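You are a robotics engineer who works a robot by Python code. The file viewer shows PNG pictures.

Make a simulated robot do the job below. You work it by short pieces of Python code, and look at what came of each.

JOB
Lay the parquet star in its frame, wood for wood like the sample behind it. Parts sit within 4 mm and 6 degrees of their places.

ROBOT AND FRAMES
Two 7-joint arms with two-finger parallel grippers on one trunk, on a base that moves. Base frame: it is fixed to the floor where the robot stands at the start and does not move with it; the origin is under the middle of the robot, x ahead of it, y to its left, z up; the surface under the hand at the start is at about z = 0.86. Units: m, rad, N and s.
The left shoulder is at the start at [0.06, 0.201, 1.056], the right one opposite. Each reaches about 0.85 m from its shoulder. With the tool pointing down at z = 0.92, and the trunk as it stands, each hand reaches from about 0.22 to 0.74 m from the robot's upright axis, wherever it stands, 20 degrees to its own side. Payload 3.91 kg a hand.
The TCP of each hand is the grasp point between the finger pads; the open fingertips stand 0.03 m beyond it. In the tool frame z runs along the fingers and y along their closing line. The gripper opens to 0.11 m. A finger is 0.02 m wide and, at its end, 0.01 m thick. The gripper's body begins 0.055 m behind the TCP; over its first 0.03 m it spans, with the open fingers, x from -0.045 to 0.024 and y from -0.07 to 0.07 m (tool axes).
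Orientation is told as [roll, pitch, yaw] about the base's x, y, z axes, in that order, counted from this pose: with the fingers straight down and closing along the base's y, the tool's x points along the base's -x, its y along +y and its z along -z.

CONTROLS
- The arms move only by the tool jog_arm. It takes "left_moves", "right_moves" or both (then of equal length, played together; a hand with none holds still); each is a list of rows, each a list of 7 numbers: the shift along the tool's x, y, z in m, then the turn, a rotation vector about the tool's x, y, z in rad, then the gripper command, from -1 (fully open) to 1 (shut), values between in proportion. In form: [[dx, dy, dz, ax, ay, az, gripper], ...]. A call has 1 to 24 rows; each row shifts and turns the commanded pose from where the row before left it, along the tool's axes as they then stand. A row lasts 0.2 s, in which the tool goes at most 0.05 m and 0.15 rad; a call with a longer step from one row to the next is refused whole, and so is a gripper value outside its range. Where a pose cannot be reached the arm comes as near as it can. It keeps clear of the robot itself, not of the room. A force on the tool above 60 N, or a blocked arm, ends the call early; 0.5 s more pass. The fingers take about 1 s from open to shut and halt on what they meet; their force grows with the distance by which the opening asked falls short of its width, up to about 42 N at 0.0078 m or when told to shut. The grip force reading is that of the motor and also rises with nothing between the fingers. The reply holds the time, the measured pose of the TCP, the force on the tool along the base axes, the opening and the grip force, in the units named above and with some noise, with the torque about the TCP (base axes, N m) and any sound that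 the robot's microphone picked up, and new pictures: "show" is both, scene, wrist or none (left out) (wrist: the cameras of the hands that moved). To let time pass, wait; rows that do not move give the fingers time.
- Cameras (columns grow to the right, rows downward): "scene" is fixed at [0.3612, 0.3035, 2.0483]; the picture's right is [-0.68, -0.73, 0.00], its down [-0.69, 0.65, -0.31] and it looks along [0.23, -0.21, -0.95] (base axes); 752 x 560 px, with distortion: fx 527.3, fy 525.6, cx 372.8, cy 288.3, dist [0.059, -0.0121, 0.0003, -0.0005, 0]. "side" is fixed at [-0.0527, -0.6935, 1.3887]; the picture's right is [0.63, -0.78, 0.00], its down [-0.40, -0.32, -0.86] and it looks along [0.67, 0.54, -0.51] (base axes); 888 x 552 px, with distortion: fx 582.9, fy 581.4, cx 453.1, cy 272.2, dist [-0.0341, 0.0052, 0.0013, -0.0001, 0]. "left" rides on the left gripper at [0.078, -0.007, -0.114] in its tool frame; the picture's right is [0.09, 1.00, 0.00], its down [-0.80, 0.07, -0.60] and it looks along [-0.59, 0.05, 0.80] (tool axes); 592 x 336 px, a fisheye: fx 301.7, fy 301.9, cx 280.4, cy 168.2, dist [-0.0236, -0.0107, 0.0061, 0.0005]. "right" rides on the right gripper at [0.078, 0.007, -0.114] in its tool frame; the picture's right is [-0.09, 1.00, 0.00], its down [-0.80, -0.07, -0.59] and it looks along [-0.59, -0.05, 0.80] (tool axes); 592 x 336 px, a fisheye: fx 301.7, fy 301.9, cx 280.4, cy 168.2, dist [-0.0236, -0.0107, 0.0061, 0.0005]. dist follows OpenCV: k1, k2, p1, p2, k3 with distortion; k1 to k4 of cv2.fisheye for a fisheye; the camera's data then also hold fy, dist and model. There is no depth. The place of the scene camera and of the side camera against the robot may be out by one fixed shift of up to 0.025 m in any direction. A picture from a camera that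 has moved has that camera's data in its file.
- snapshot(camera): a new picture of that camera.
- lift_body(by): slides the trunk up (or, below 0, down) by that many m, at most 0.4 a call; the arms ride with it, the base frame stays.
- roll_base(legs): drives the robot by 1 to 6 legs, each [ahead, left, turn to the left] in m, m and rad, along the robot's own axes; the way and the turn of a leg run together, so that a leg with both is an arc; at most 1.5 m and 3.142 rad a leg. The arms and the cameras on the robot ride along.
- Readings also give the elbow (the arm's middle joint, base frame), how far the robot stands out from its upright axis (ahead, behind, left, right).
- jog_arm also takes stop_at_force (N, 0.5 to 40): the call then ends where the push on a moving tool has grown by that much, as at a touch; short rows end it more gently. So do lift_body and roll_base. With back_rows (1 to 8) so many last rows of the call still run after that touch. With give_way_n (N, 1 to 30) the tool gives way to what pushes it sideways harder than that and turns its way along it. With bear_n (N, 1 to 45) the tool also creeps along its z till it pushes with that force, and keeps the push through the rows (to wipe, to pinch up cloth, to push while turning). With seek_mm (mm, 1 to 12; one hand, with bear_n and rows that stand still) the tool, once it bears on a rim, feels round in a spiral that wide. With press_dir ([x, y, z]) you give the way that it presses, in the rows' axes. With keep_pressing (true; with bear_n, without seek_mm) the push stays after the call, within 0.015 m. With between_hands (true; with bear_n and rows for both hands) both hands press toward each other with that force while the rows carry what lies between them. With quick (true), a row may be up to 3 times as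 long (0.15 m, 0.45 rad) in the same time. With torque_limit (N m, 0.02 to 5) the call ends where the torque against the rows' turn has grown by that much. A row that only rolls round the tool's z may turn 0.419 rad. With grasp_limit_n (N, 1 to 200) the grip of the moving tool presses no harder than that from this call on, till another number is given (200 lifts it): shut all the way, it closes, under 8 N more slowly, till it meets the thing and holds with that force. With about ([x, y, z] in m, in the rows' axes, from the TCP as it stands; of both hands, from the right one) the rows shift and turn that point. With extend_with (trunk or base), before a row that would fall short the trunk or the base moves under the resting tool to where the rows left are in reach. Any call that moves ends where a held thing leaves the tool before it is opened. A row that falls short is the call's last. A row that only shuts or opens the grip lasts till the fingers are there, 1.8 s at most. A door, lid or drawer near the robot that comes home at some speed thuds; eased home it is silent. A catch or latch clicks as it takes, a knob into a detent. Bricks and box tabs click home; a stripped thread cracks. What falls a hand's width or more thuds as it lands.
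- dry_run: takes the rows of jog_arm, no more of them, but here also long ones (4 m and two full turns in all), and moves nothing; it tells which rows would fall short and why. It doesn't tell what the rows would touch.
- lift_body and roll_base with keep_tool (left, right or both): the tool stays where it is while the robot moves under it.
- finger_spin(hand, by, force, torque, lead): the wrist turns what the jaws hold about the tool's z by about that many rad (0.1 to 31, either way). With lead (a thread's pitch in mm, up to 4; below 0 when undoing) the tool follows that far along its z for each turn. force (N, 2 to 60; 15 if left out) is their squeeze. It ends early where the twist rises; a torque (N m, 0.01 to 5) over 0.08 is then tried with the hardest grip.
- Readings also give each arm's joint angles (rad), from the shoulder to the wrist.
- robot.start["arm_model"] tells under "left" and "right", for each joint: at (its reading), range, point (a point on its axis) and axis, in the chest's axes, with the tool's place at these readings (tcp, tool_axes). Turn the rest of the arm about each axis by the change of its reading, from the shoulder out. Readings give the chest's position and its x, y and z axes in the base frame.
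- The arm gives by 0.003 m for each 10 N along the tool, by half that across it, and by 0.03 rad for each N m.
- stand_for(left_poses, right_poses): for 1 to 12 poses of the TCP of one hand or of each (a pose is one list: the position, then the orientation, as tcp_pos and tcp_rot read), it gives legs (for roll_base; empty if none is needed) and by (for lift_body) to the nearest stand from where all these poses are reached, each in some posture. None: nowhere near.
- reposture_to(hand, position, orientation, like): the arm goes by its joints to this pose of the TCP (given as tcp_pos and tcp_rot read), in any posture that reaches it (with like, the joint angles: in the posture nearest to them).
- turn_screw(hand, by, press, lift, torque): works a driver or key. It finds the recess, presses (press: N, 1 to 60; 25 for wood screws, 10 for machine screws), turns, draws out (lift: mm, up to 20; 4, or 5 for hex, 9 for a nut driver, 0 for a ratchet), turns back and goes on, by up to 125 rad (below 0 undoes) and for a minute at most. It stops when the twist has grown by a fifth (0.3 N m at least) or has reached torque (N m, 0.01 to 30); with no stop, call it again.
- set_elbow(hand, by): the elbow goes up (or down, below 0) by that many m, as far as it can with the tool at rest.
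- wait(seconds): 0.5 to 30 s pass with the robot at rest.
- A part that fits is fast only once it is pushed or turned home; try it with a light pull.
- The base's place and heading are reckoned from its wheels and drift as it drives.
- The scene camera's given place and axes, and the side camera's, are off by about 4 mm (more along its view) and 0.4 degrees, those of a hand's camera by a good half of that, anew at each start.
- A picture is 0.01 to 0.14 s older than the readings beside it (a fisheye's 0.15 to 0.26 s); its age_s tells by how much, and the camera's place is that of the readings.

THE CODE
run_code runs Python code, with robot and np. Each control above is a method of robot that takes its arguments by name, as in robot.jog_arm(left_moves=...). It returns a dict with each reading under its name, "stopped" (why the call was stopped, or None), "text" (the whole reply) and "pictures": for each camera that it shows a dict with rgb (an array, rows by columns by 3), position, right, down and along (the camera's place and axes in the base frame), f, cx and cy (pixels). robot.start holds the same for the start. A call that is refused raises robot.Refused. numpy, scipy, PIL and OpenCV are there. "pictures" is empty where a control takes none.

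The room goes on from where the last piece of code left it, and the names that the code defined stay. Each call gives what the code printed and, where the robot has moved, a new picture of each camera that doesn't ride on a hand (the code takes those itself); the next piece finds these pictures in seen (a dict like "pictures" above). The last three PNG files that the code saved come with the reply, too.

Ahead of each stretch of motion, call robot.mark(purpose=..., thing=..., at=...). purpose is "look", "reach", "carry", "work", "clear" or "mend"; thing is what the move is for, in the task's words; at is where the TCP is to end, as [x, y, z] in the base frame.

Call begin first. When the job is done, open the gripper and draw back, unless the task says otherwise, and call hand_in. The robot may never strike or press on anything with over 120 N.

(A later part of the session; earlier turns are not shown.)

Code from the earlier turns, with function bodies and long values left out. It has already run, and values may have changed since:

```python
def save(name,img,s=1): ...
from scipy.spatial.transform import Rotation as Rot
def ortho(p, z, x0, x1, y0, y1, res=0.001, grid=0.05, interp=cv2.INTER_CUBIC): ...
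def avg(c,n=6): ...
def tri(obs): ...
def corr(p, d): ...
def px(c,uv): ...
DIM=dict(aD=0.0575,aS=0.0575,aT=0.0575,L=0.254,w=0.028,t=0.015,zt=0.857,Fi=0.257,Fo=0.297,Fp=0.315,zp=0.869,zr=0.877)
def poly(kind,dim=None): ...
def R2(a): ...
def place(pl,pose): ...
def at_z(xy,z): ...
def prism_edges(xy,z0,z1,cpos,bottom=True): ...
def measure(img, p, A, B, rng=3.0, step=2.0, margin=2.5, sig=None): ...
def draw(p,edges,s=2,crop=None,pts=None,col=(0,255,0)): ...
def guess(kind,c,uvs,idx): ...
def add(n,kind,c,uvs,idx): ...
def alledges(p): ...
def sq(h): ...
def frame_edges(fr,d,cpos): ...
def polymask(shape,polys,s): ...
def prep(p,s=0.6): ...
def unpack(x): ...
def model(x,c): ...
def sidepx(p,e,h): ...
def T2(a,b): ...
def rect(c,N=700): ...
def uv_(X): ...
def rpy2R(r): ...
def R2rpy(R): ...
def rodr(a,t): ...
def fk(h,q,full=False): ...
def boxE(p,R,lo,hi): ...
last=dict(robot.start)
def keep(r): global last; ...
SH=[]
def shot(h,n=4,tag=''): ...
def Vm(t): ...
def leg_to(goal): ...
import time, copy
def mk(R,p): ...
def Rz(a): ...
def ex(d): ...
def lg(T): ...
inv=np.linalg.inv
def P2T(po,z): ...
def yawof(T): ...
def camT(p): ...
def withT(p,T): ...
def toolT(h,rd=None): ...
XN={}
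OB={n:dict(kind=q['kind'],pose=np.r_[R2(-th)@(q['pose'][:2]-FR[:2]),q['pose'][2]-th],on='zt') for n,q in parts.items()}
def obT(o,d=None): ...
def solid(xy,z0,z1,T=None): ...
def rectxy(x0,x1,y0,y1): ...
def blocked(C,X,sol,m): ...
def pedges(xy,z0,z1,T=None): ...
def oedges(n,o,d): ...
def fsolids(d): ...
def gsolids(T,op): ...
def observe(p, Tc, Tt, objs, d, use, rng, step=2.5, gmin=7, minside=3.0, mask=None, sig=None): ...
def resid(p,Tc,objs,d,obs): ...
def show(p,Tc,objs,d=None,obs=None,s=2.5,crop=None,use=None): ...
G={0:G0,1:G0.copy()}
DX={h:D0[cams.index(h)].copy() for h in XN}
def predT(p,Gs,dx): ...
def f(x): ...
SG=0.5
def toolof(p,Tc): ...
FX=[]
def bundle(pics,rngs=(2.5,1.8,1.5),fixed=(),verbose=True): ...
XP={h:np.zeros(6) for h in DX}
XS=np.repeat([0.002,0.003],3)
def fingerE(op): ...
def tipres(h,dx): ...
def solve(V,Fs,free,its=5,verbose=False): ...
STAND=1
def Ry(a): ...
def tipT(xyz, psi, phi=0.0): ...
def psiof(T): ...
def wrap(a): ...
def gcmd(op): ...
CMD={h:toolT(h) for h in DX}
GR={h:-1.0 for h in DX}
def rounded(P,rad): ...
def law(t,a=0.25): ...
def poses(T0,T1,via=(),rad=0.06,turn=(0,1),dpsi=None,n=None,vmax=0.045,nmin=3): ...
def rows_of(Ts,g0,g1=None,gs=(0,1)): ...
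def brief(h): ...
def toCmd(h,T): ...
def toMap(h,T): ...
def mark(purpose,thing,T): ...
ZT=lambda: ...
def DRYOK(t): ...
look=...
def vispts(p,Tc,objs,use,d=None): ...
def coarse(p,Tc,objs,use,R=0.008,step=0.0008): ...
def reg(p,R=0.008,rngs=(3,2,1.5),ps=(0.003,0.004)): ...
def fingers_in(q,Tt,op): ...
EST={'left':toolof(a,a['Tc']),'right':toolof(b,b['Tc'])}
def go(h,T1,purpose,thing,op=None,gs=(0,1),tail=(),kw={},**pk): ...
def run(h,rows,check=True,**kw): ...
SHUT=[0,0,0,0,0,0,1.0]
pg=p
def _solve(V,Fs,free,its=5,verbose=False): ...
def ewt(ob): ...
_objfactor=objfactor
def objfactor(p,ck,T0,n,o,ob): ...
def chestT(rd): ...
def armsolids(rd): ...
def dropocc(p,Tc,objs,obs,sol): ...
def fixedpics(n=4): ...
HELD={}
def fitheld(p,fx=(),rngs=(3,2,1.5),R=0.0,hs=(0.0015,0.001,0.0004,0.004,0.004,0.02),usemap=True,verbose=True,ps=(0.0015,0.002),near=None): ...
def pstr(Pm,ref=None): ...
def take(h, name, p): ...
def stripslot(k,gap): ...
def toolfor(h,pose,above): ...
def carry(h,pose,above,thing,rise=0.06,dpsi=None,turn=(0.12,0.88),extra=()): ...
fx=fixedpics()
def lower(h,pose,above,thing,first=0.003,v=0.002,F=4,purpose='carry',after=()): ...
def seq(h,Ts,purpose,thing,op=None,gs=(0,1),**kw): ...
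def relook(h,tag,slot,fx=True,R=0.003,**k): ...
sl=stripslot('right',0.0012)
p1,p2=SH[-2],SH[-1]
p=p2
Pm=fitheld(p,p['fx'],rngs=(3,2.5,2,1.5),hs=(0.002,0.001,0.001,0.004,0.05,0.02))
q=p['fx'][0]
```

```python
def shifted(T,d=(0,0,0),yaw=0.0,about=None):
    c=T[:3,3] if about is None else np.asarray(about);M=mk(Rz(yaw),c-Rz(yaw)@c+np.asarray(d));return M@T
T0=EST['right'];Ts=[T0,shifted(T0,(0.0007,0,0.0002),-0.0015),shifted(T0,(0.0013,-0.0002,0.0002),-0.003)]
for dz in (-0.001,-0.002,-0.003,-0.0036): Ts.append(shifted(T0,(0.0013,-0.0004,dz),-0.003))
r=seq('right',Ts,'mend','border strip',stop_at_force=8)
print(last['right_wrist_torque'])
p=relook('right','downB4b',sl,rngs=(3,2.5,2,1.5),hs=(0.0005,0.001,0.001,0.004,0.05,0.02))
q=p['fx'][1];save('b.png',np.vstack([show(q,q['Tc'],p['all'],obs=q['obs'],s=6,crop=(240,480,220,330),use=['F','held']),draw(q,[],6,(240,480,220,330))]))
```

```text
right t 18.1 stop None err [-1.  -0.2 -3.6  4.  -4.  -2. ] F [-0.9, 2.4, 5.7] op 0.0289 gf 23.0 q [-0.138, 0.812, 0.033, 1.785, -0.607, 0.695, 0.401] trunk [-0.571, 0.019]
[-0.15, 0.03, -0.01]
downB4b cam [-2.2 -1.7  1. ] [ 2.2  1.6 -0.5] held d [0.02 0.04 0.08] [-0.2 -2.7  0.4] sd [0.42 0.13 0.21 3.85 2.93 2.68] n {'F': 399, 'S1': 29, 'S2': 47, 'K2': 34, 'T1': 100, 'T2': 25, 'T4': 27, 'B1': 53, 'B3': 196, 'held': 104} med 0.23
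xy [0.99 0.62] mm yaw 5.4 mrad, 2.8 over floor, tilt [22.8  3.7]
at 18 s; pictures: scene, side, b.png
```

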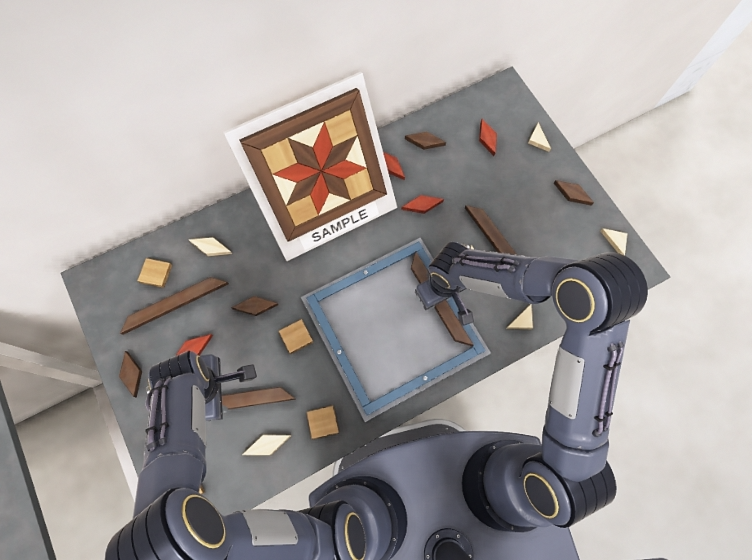

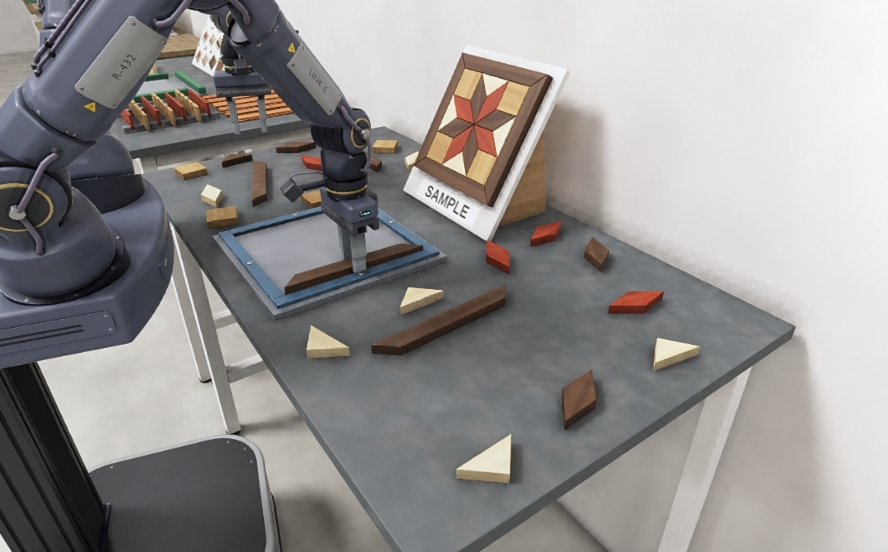

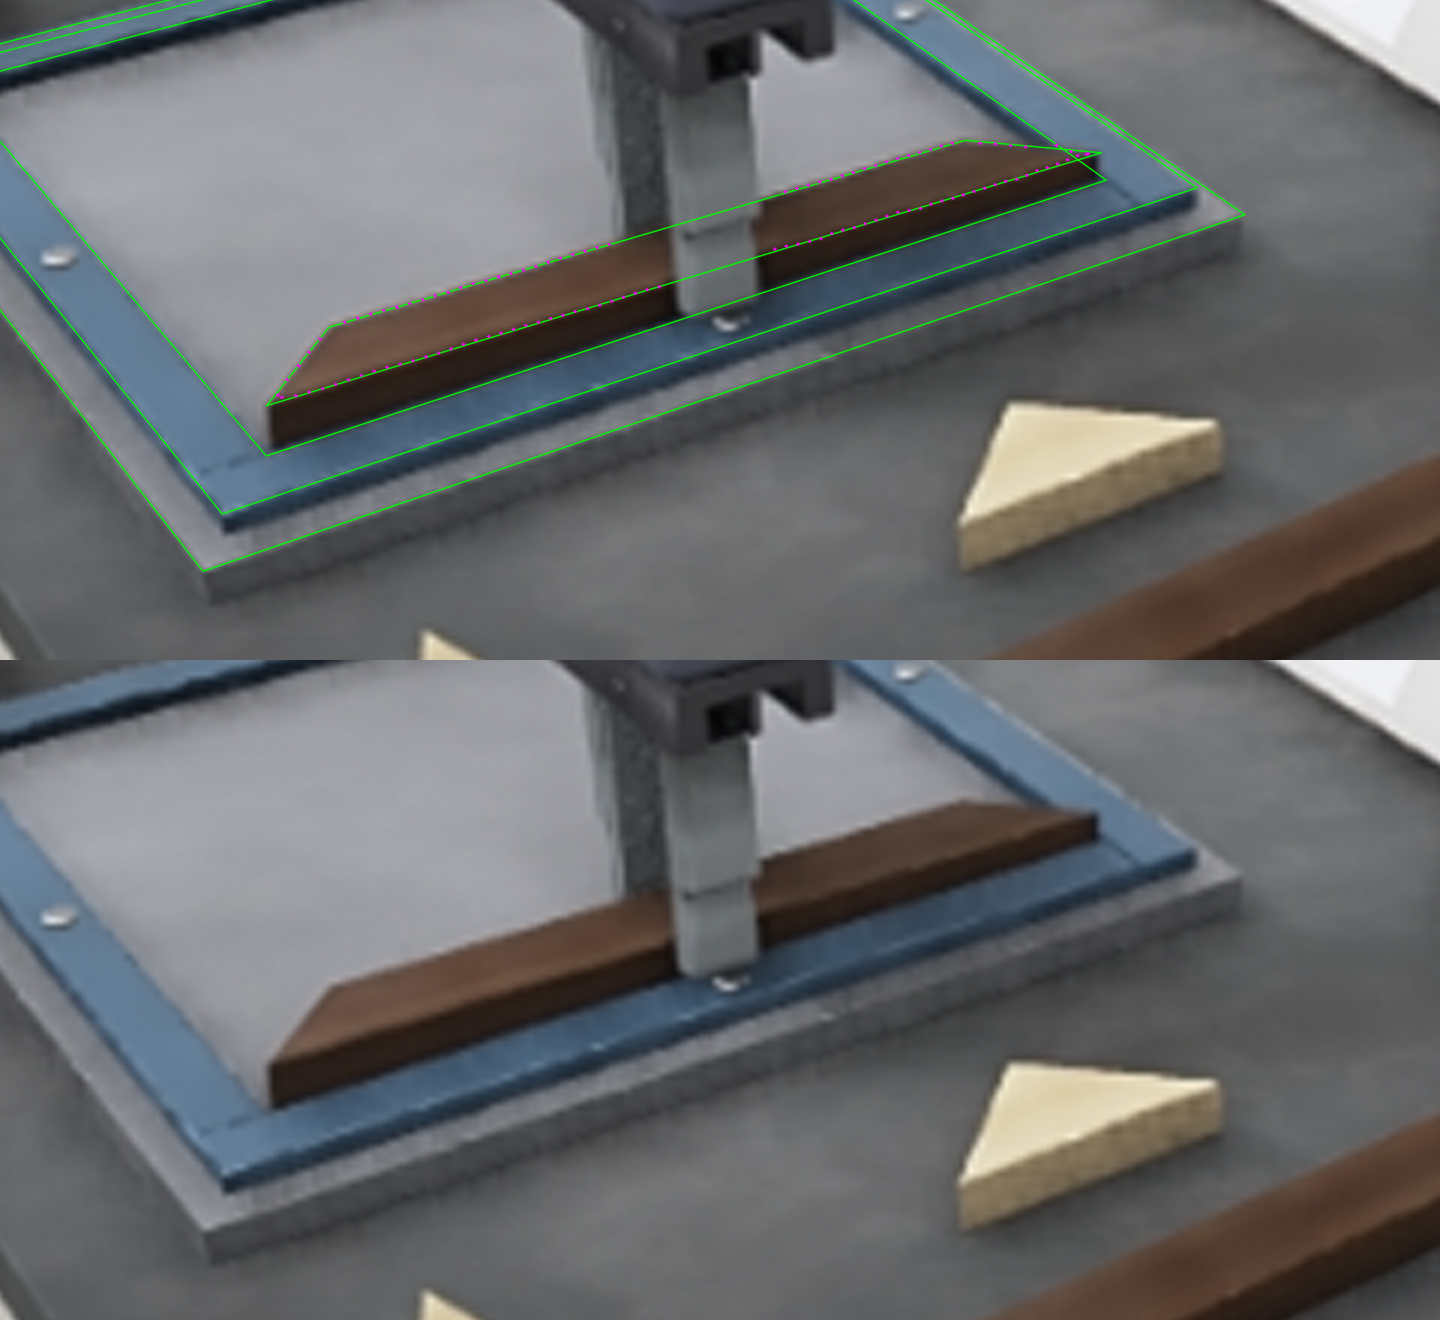

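```python
def release_then(h,op,T1,thing,nxt,op2,rise=0.05,dpsi=None,turn=(0.15,0.9),extra=(),pose=None):
    hd=HELD.pop(h);Pm=EST[h]@hd['H'];n=hd['name']+'p'
    OB[n]=dict(kind=hd['kind'],on='zp',pose=np.r_[Pm[:2,3],yawof(Pm)] if pose is None else np.array(pose,float));OB[n]['at_release']=OB[n]['pose'].copy()
    mark('clear',thing,G[STAND]@EST[h]);run(h,[[0,0,0,0,0,0,gcmd(op)]],check=False)
    if T1 is not None: travel(h,T1,nxt,op2,rise,dpsi,turn,extra)
def travel(h,T1,nxt,op2,rise=0.05,dpsi=None,turn=(0.15,0.9),extra=(),purpose='reach'):
    a_=EST[h][:3,3];b_=T1[:3,3];z=max(a_[2]+rise,b_[2])
    via=[[a_[0],a_[1],a_[2]+rise],*extra]+([[b_[0],b_[1],z]] if z>b_[2]+0.015 else [])
    return go(h,T1,purpose,nxt,op=op2,gs=(0.3,0.85),via=via,rad=0.035,turn=turn,dpsi=dpsi,vmax=0.042)
T0=EST['right']
Ts=[T0,shifted(T0,(-0.0002,0,0.0026)),shifted(T0,(-0.0006,-0.001,0.0026),-0.002),shifted(T0,(-0.0006,-0.002,0.0026),-0.004)]
r=seq('right',Ts,'carry','border strip')
o=OB['B3'];T1=tipT([*o['pose'][:2],ZT()+0.11],o['pose'][2]+np.pi)
release_then('right',0.038,T1,'border strip','border strip',0.044,pose=stripslot('right',0.0001))
p=look('right','hovB3');reg(p,R=0.004)
save('a.png',show(p,p['Tc'],{n:OB[n] for n in p['objs']},obs=p['obs'],s=2.5))
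fx=fixedpics();q=fx[1];save('b.png',np.vstack([show(q,q['Tc'],OB,s=6,crop=(240,480,220,330),use=['F','B4p']),draw(q,[],6,(240,480,220,330))]))
```

```text
right t 19.0 stop None err [-1.9  1.3 -0.6  1.  -7.  -2. ] F [1.5, 2.8, 1.3] op 0.0289 gf 23.5 q [-0.133, 0.806, 0.035, 1.789, -0.602, 0.691, 0.4] trunk [-0.571, 0.019]
>> left_mean force [0.06, 0.0, 0.17]
>> right_mean force [1.53, 1.73, 1.49]
right t 19.8 stop None err [-0.7  0.7  0.5 -0.  -7.  -1. ] F [-0.2, -0.3, 1.7] op 0.0374 gf 0.1 q [-0.131, 0.805, 0.033, 1.791, -0.604, 0.691, 0.398] trunk [-0.571, 0.019]
right t 22.2 stop None err [ 0.8 -0.6  0.  -3.  -9.8  3.6] F [-0.4, -0.6, 0.1] op 0.044 gf 0.0 q [0.215, 0.728, 0.11, 1.271, -0.457, 1.134, -0.257] trunk [-0.571, 0.019]
hovB3 shift [-1.8 -0.2  0.5] rot [ 0.4 -1.7 -0.3] n 1046 med 0.24
at 22 s; pictures: scene, side, a.png, b.png
```

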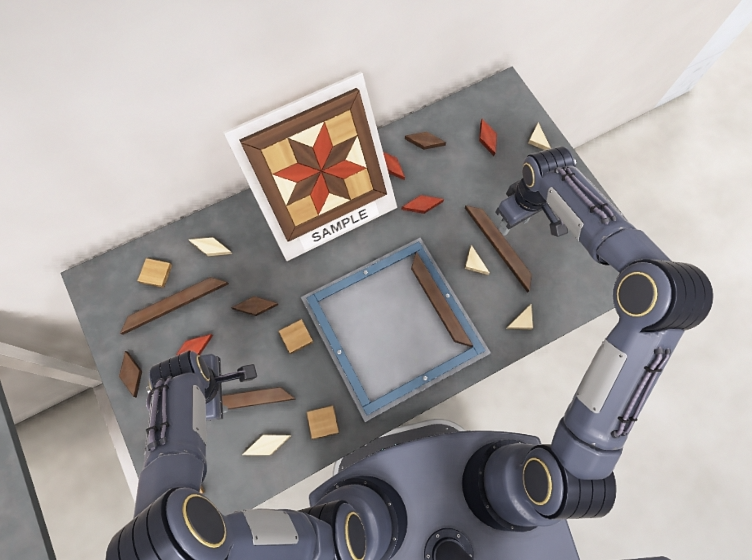

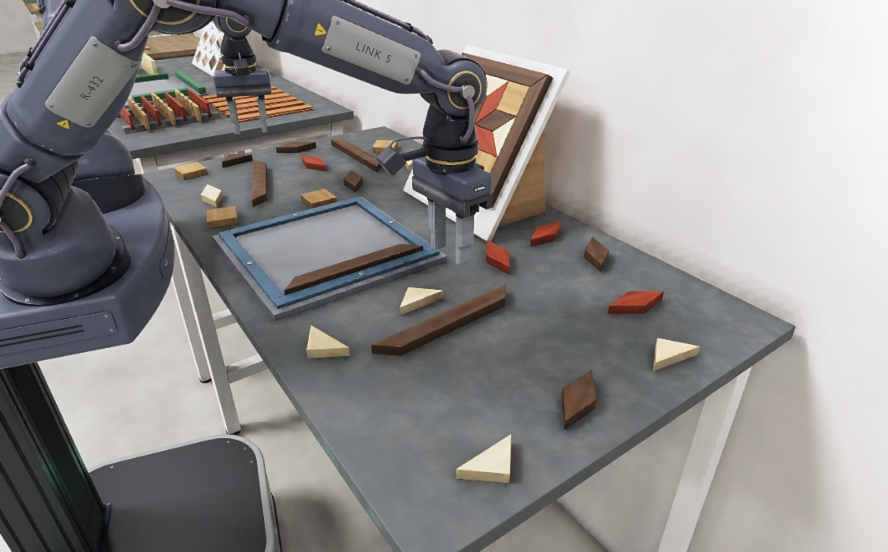

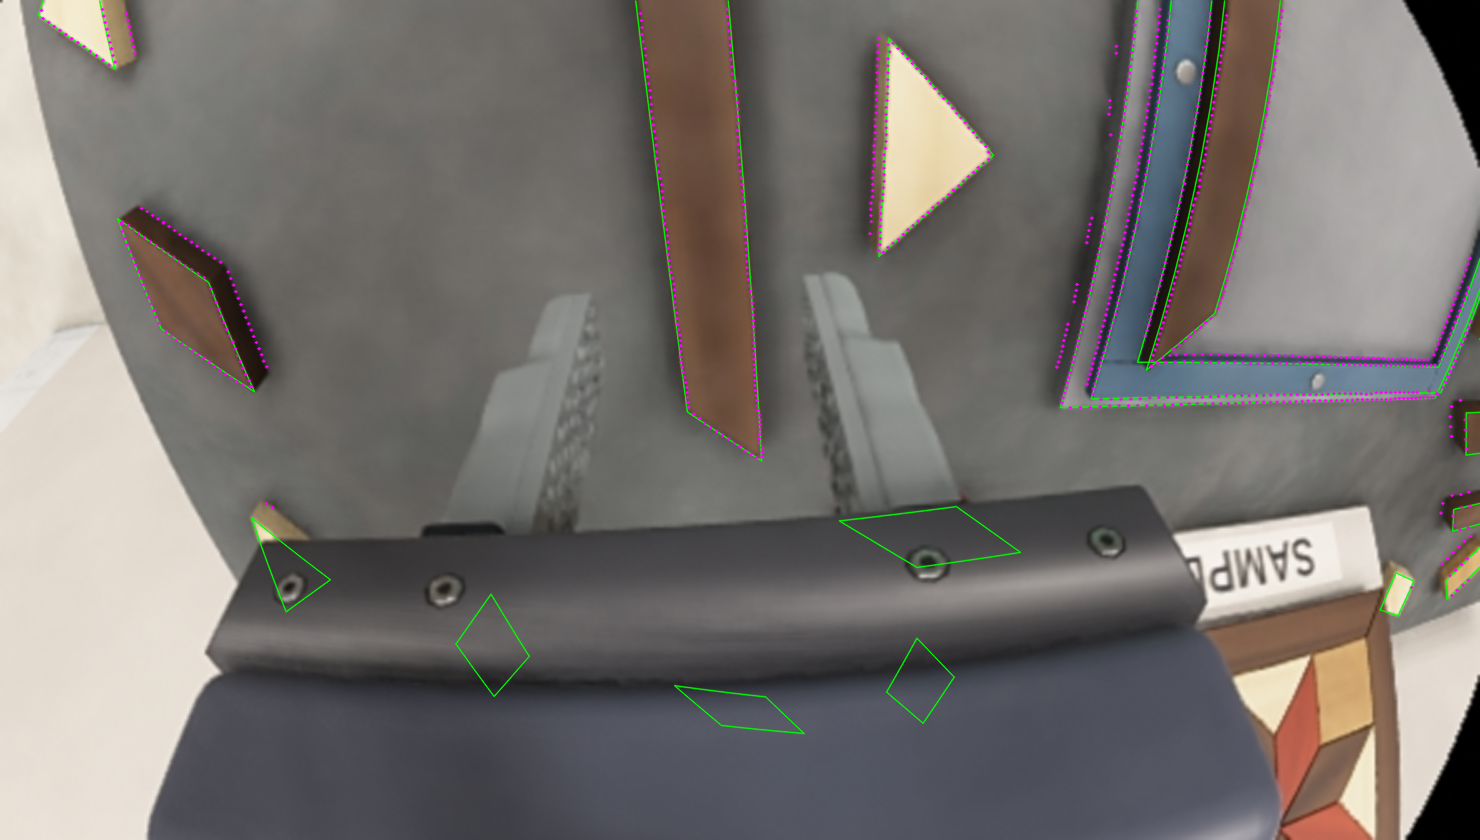

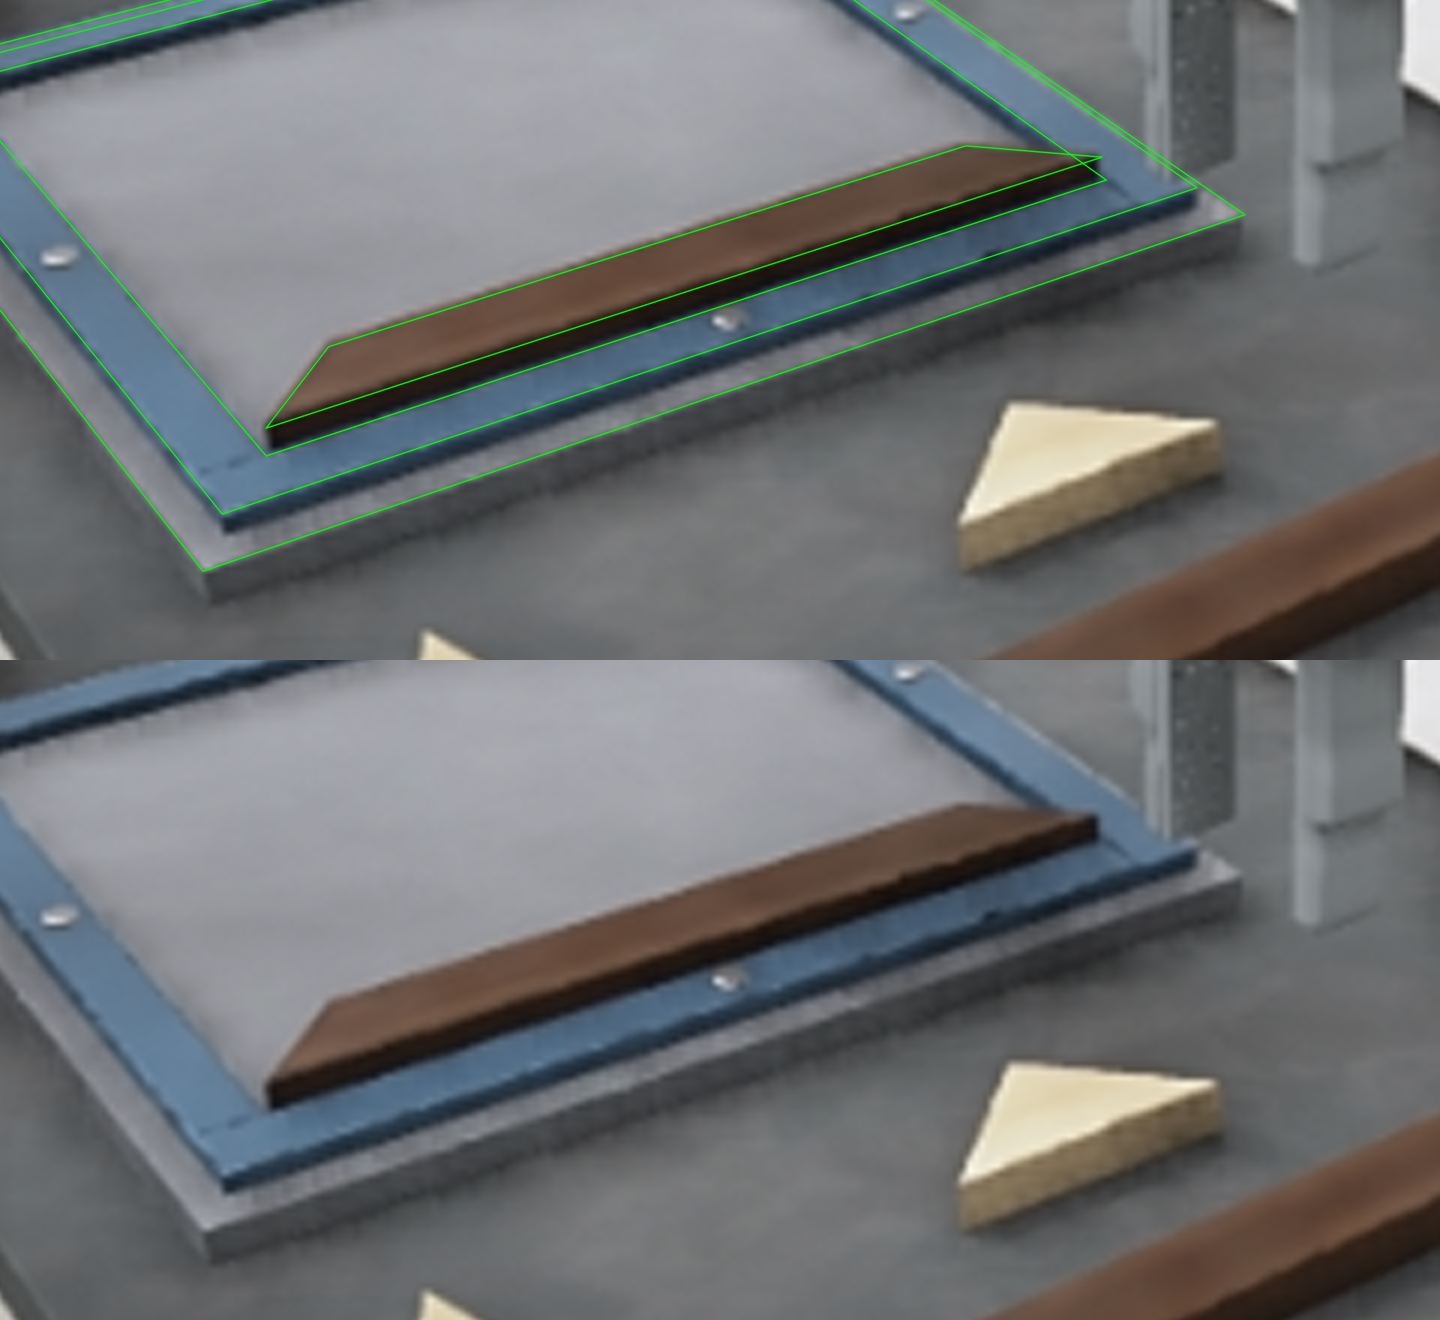

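```python
for q,c in zip(FX,['scene','side']): q['name']=c
def addfixed(fx):
    for q in fx: q['objs']=[k for k in OB if not OB[k].get('gone')];q['sol']=armsolids(last)
    return fx
def bundle(pics,rngs=(1.5,1.5),fixed=(),verbose=True,onlyobj=None):
    for rng in rngs:
        V={k:np.array([v]) for k,v in DIM.items()};Fs=[];free=set(DIM)
        for n,o in OB.items(): V[n]=o['pose'].copy()
        for h in DX: V['X'+h]=DX[h].copy();free.add('X'+h);Fs.append((lambda V,h=h:(V['X'+h]-XP[h])/XS,['X'+h],0))
        for k in G: V['G%d'%k]=np.r_[G[k][:2,3],yawof(G[k])]
        for i,p in enumerate(pics):
            hand='hand' in p;ck='c%d'%i if hand else p['name'];V[ck]=np.zeros(6);free.add(ck);p['ck']=ck
            if not hand: p['Tc']=FX[['scene','side'].index(ck)]['Tc'].copy()
            T0=p['Tc'];objs={n:OB[n] for n in p['objs']}
            if 'held' in p: objs['held']=dict(kind=p['held'][0],T=toolof(p,T0)@p['held'][1])
            obs=observe(p,T0,toolof(p,T0) if hand else None,objs,DIM,['F']+p['objs'],rng,step=3,mask=p.get('mask'))
            if 'sol' in p: obs=dropocc(p,T0,objs,obs,p['sol'])
            p['obs']=obs
            for n,ob in obs.items():
                Fs.append(objfactor(p,ck,T0,n,OB.get(n),ob))
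                if n!='F' and n not in free and (onlyobj is None or n in onlyobj):
                    free.add(n);Fs.append((lambda V,n=n,p0=V[n].copy():(V[n]-p0)/[0.003,0.003,0.05],[n],0))
            if hand:
                gk='G%d'%p['stand'];free.add(gk);Tr=camT(p);xk='X'+p['hand']
                Fs.append((lambda V,T0=T0,ck=ck,gk=gk,Tr=Tr,xk=xk:lg(inv(inv(P2T(V[gk],0))@Tr@ex(V[xk]))@T0@ex(V[ck]))/np.repeat([0.0008,0.0012],3),[ck,gk,xk],0))
            else: Fs.append((lambda V,ck=ck:V[ck]/0.01,[ck],0))
        for k in DIM: Fs.append((lambda V,k=k,v=DIM[k]:(V[k]-v)/0.003,[k],0))
        sd_,r=solve(V,Fs,sorted(free-set(fixed)),its=3)
        for k in DIM: DIM[k]=float(V[k][0])
        for n in OB: OB[n]['pose']=V[n]
        for h in DX: DX[h]=V['X'+h]
        for k in G: G[k]=P2T(V['G%d'%k],0)
        for p in pics: p['Tc']=p['Tc']@ex(V[p['ck']])
        for p in pics:
            if 'hand' not in p: FX[['scene','side'].index(p['name'])]['Tc']=p['Tc'].copy()
    bundle.sd=sd_
    if verbose:
        print(len(r),np.median(np.abs(r))*SG,{k:(round(DIM[k]*1000,2),round(float(sd_[k][0])*1000,2)) for k in DIM if k in sd_})
        for h in DX: print(h,(DX[h]*1000).round(2),(sd_['X'+h]*1000).round(2) if 'X'+h in sd_ else '')
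        for k in G: print(k,V['G%d'%k].round(4))
        for p in pics[-12:]:
            if 'hand' in p: print(p['hand'],p['tag'],(lg(inv(predT(p,G[p['stand']],DX[p['hand']]))@p['Tc'])*1000).round(1))
EST['right']=toolof(p,p['Tc']);FXS=list(FX)+addfixed(fx)
pL=look('left','hovB2b');reg(pL,R=0.003);pR=p
t0=time.time();bundle(FXS+SH);print(time.time()-t0)
EST['right']=toolof(pR,pR['Tc']);EST['left']=toolof(pL,pL['Tc'])
print('B4p',(OB['B4p']['pose']-stripslot('right',0))*1e3,bundle.sd['B4p']*1e3)
save('a.png',np.hstack([draw(pR,[],8,(420,540,90,175)),show(pR,pR['Tc'],OB,s=8,crop=(420,540,90,175),use=['F','B4p'])]))
```

```text
hovB2b shift [-1.  -1.4  0.7] rot [ 0.3 -0.7  1. ] n 615 med 0.17
12962 0.18821913681506355 {'aD': (57.36, 0.1), 'aS': (57.68, 0.12), 'aT': (57.49, 0.12), 'L': (257.3, 0.3), 'w': (29.11, 0.07), 't': (15.63, 0.06), 'zt': (858.57, 0.51), 'Fi': (259.3, 0.25), 'Fo': (299.07, 0.25), 'Fp': (318.58, 0.27), 'zp': (869.89, 0.51), 'zr': (877.31, 0.51)}
left [-0.23 -0.14  6.37 -2.79 -0.6  -8.11] [0.24 0.26 0.46 0.85 0.84 0.92]
right [ 0.16 -2.08  0.9  -2.8   1.68 -0.34] [0.25 0.24 0.49 0.57 0.7  0.83]
0 [ 0.5377  0.0811 -0.2674]
1 [ 0.5382  0.0809 -0.2634]
left lift [-0.1  0.  -0.9 -0.2 -1.2  1.4]
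right lift [ 0.3  0.4 -0.1 -0.3  0.4 -0.2]
left stand1 [ 2.3  0.2  0.7 -0.2  0.3 -0.9]
right stand1 [ 2.6  0.3  0.6 -0.5 -0.6 -0.1]
left hovB2 [-1.2 -0.8 -0.7  0.6  0.2 -0.3]
right hovB4 [-0.9 -0.4  2.3  0.  -1.1 -0.3]
right gripB4 [-0.4 -0.4  0.1 -0.1  0.5 -0.6]
right overB4 [ 1.4 -0.4 -1.   0.5 -0.7 -0.7]
right downB4 [-0.8 -1.3 -1.  -0.1 -0.8 -0.3]
right downB4b [-1.3 -0.8 -0.6  0.   1.2  1.1]
right hovB3 [-0.4 -0.3 -0.6  0.3  1.2  0.6]
left hovB2b [-0.3 -0.5 -1.   0.3 -0.1 -0.4]
16.5747127532959
B4p [ 0.11770086  1.48874159 -2.24216177] [0.47822904 0.2125235  2.77307461]
at 22 s; pictures: a.png
```

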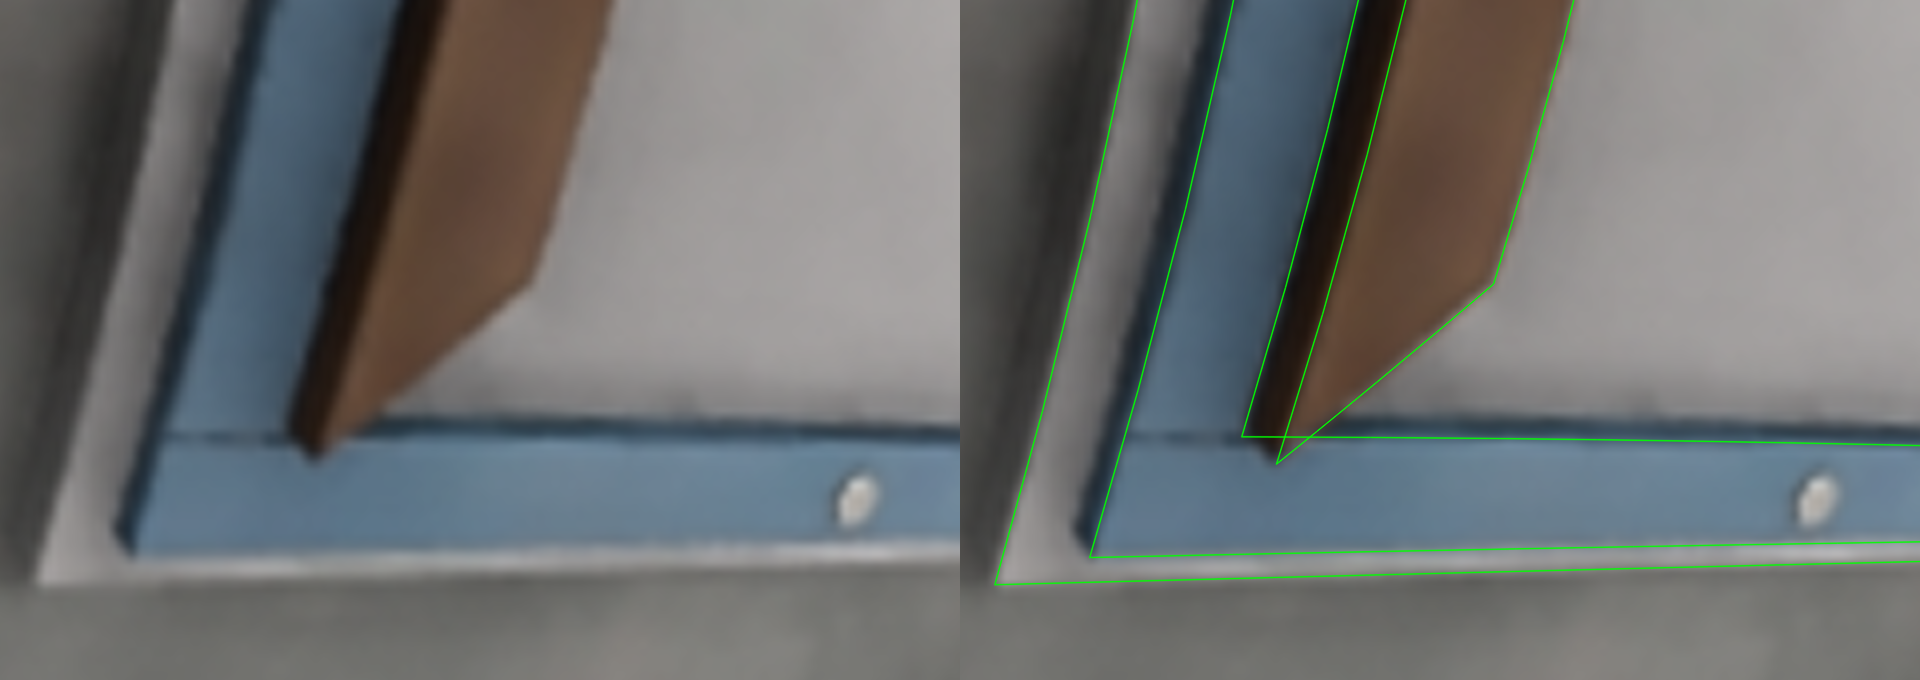

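```python
def grip(h,name,psi,off=(0,0),depth=0.0062,phi=0.0,F=25,thing='',via_up=0.03):
    o=OB[name];c=o['pose'][:2]+R2(psi)@np.array(off)
    Tg=tipT([*c,ZT()-depth],psi,phi)
    d=EST[h][:3,3]-Tg[:3,3];up=min(via_up,d[2]*0.6)
    go(h,Tg,'reach',thing,via=[Tg[:3,3]+[0,0,up]],vmax=0.03,turn=(0,0.7),tail=[SHUT],kw=dict(grasp_limit_n=F))
    p=look(h,'grip'+name);p['objs']=[n for n in p['objs'] if n!=name];T0=toolof(p,p['Tc'])
    # start from where the rows should have put the tool
    p['Tc']=EST[h]@XN[h]@ex(DX[h]);take(h,name,p)
    Pm=fitheld(p,rngs=(4,3,2,1.5),hs=(0.002,0.002,0.0003,0.002,0.002,0.04),ps=(0.0007,0.0015));print('moved by the grip:',pstr(Pm,o['pose']),'H',(HELD[h]['H'][:3,3]*1e3).round(2),'op',last[h+'_opening'])
    return p
p=grip('right','B3',OB['B3']['pose'][2]+np.pi,off=(-0.052,0),F=35,thing='border strip',via_up=0.05)
save('a.png',show(p,p['Tc'],p['all'],obs=p['obs'],s=2.5))
```

```text
right t 24.6 stop None err [ 0.1 -1.9  1.3 -2.6 -4.9 -1.5] F [0.5, 0.0, 0.7] op 0.0289 gf 28.1 q [0.302, 0.812, 0.038, 1.504, -0.524, 0.799, -0.234] trunk [-0.571, 0.019]
gripB3 cam [-0.4 -0.7 -1.5] [-3.1  3.4  1.7] held d [0.   0.75 0.17] [ -0.1  -0.7 -16.5] sd [2.   0.31 0.29 2.   1.98 3.37] n {'F': 530, 'S1': 1, 'K4': 106, 'T1': 44, 'B4p': 172, 'held': 61} med 0.25
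moved by the grip: xy [-0.94 -0.23] mm yaw 18.1 mrad, -13.4 over floor, tilt [2.7 3. ] H [-52.     0.75  39.59] op 0.0289
at 25 s; pictures: scene, side, a.png
```

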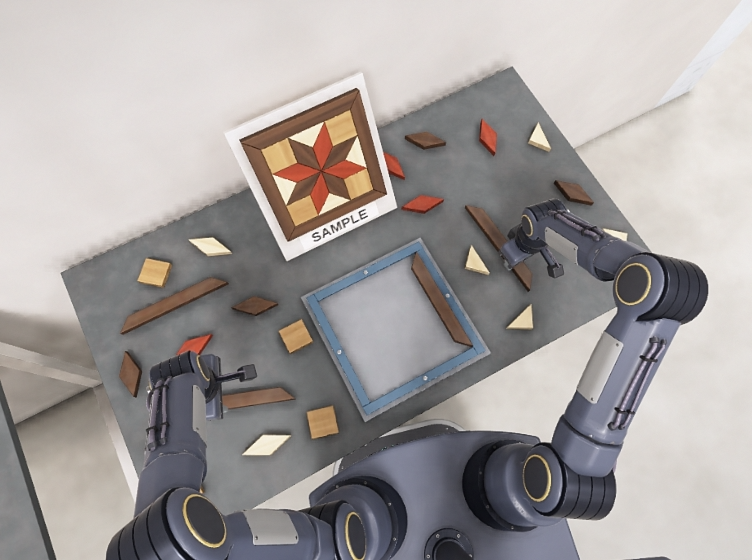

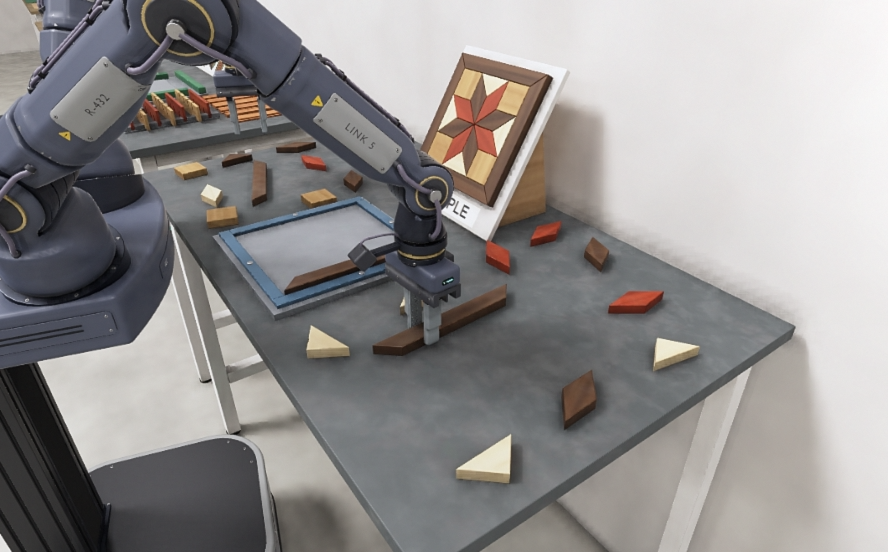

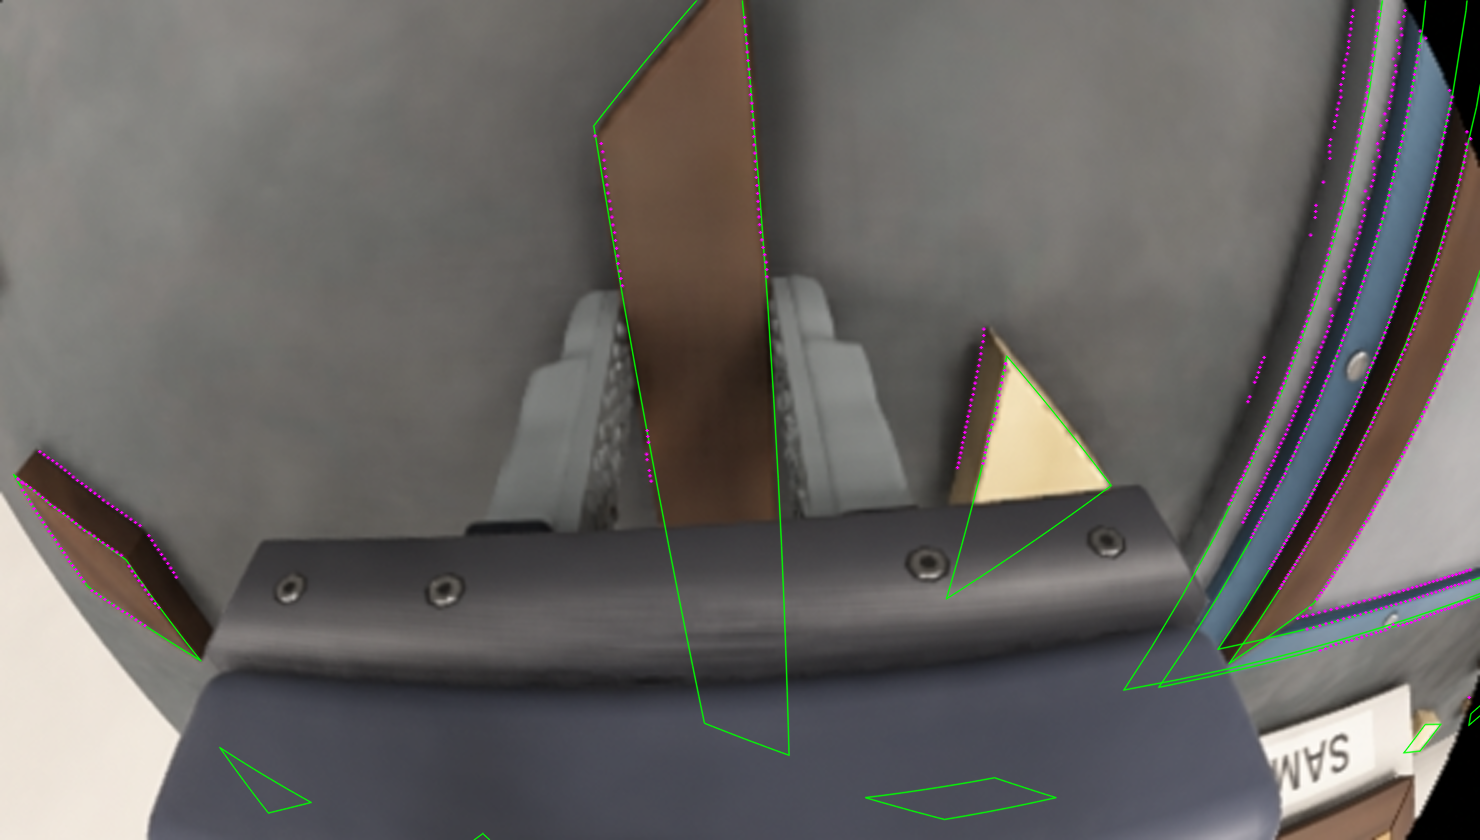

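```python
ob=p['obs']['held'];r=resid(p,p['Tc'],p['all'],DIM,{'held':ob})
print(np.c_[ob[:,0],ob[:,2:4].round(1),r.round(2)][::2])
save('a.png',np.hstack([draw(p,[],7,(225,330,0,135)),show(p,p['Tc'],p['all'],obs={'h':ob},s=7,crop=(225,330,0,135),use=['held'])]))
f_=p['rgb'].astype(float)
for row in (60,80,100): print(row,f_[row,236:252].astype(int).T, f_[row,297:312].astype(int).T,sep='\n')
```

```text
[[ 1.000e+00  2.376e+02  5.390e+01  9.000e-02]
 [ 1.000e+00  2.406e+02  6.020e+01 -1.850e+00]
 [ 1.000e+00  2.414e+02  6.690e+01 -1.570e+00]
 [ 1.000e+00  2.423e+02  7.350e+01 -1.390e+00]
 [ 1.000e+00  2.433e+02  7.990e+01 -1.320e+00]
 [ 1.000e+00  2.443e+02  8.630e+01 -1.210e+00]
 [ 1.000e+00  2.454e+02  9.260e+01 -1.220e+00]
 [ 1.000e+00  2.461e+02  9.880e+01 -9.000e-01]
 [ 1.000e+00  2.468e+02  1.049e+02 -4.800e-01]
 [ 1.000e+00  2.479e+02  1.109e+02 -5.600e-01]
 [ 1.000e+00  2.584e+02  1.717e+02 -1.400e-01]
 [ 1.000e+00  2.589e+02  1.764e+02  1.900e-01]
 [ 1.000e+00  2.584e+02  1.834e+02  2.030e+00]
 [ 1.000e+00  2.596e+02  1.899e+02  2.040e+00]
 [ 3.000e+00  3.063e+02  1.102e+02  4.200e-01]
 [ 3.000e+00  3.060e+02  1.044e+02  5.300e-01]
 [ 3.000e+00  3.047e+02  9.850e+01 -2.600e-01]
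 [ 3.000e+00  3.037e+02  9.240e+01 -8.300e-01]
 [ 3.000e+00  3.031e+02  8.630e+01 -9.900e-01]
 [ 3.000e+00  3.027e+02  8.000e+01 -9.000e-01]
 [ 3.000e+00  3.023e+02  7.370e+01 -8.200e-01]
 [ 3.000e+00  3.018e+02  6.730e+01 -7.900e-01]
 [ 3.000e+00  3.014e+02  6.070e+01 -6.100e-01]
 [ 3.000e+00  3.010e+02  5.420e+01 -5.200e-01]
 [ 3.000e+00  3.007e+02  4.750e+01 -2.300e-01]
 [ 3.000e+00  3.002e+02  4.080e+01 -1.600e-01]
 [ 3.000e+00  2.995e+02  3.400e+01 -2.300e-01]
 [ 3.000e+00  2.991e+02  2.720e+01 -6.000e-02]
 [ 3.000e+00  2.984e+02  2.030e+01 -5.000e-02]
 [ 3.000e+00  2.979e+02  1.340e+01  7.000e-02]
 [ 3.000e+00  2.974e+02  6.500e+00  1.700e-01]]
60
[[ 75  77  78  82  89 100 103 105 106 107 107 108 109 110 111 112]
 [ 72  72  68  64  67  76  80  81  82  84  84  85  86  87  88  89]
 [ 70  68  61  53  52  60  64  65  66  67  67  68  69  70  71  72]]
[[110 110 112 109  98  81  69  62  60  59  60  60  61  62  64]
 [ 83  83  84  81  72  59  53  53  56  56  58  58  59  60  61]
 [ 63  63  64  61  53  43  42  47  53  54  56  56  57  58  59]]
80
[[ 67  65  62  61  62  65  70  82  98 102 102 102 104 104 104 105]
 [ 66  64  61  59  57  54  53  60  76  80  80  80  81  81  82  83]
 [ 63  61  59  56  53  47  43  47  60  64  65  64  66  66  66  67]]
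[[105 106 107 107 107  97  79  61  59  60  60  60  61  63  64]
 [ 80  80  80  81  80  72  58  46  52  57  59  60  60  62  63]
 [ 62  62  62  63  62  54  43  36  46  54  57  58  58  60  61]]
100
[[ 69  68  66  63  62  62  62  63  63  65  78  94 103 102 102 102]
 [ 66  65  64  62  60  60  60  58  54  50  58  72  80  80  79  80]
 [ 65  64  62  60  58  58  58  56  49  40  45  57  64  64  63  63]]
[[106 106 107 106 106 105 102  95  83  69  59  57  56  57  58]
 [ 81  81  81  81  81  80  76  70  62  56  52  54  55  56  57]
 [ 64  64  64  64  64  62  58  53  48  46  48  52  53  54  55]]
at 25 s; pictures: a.png
```

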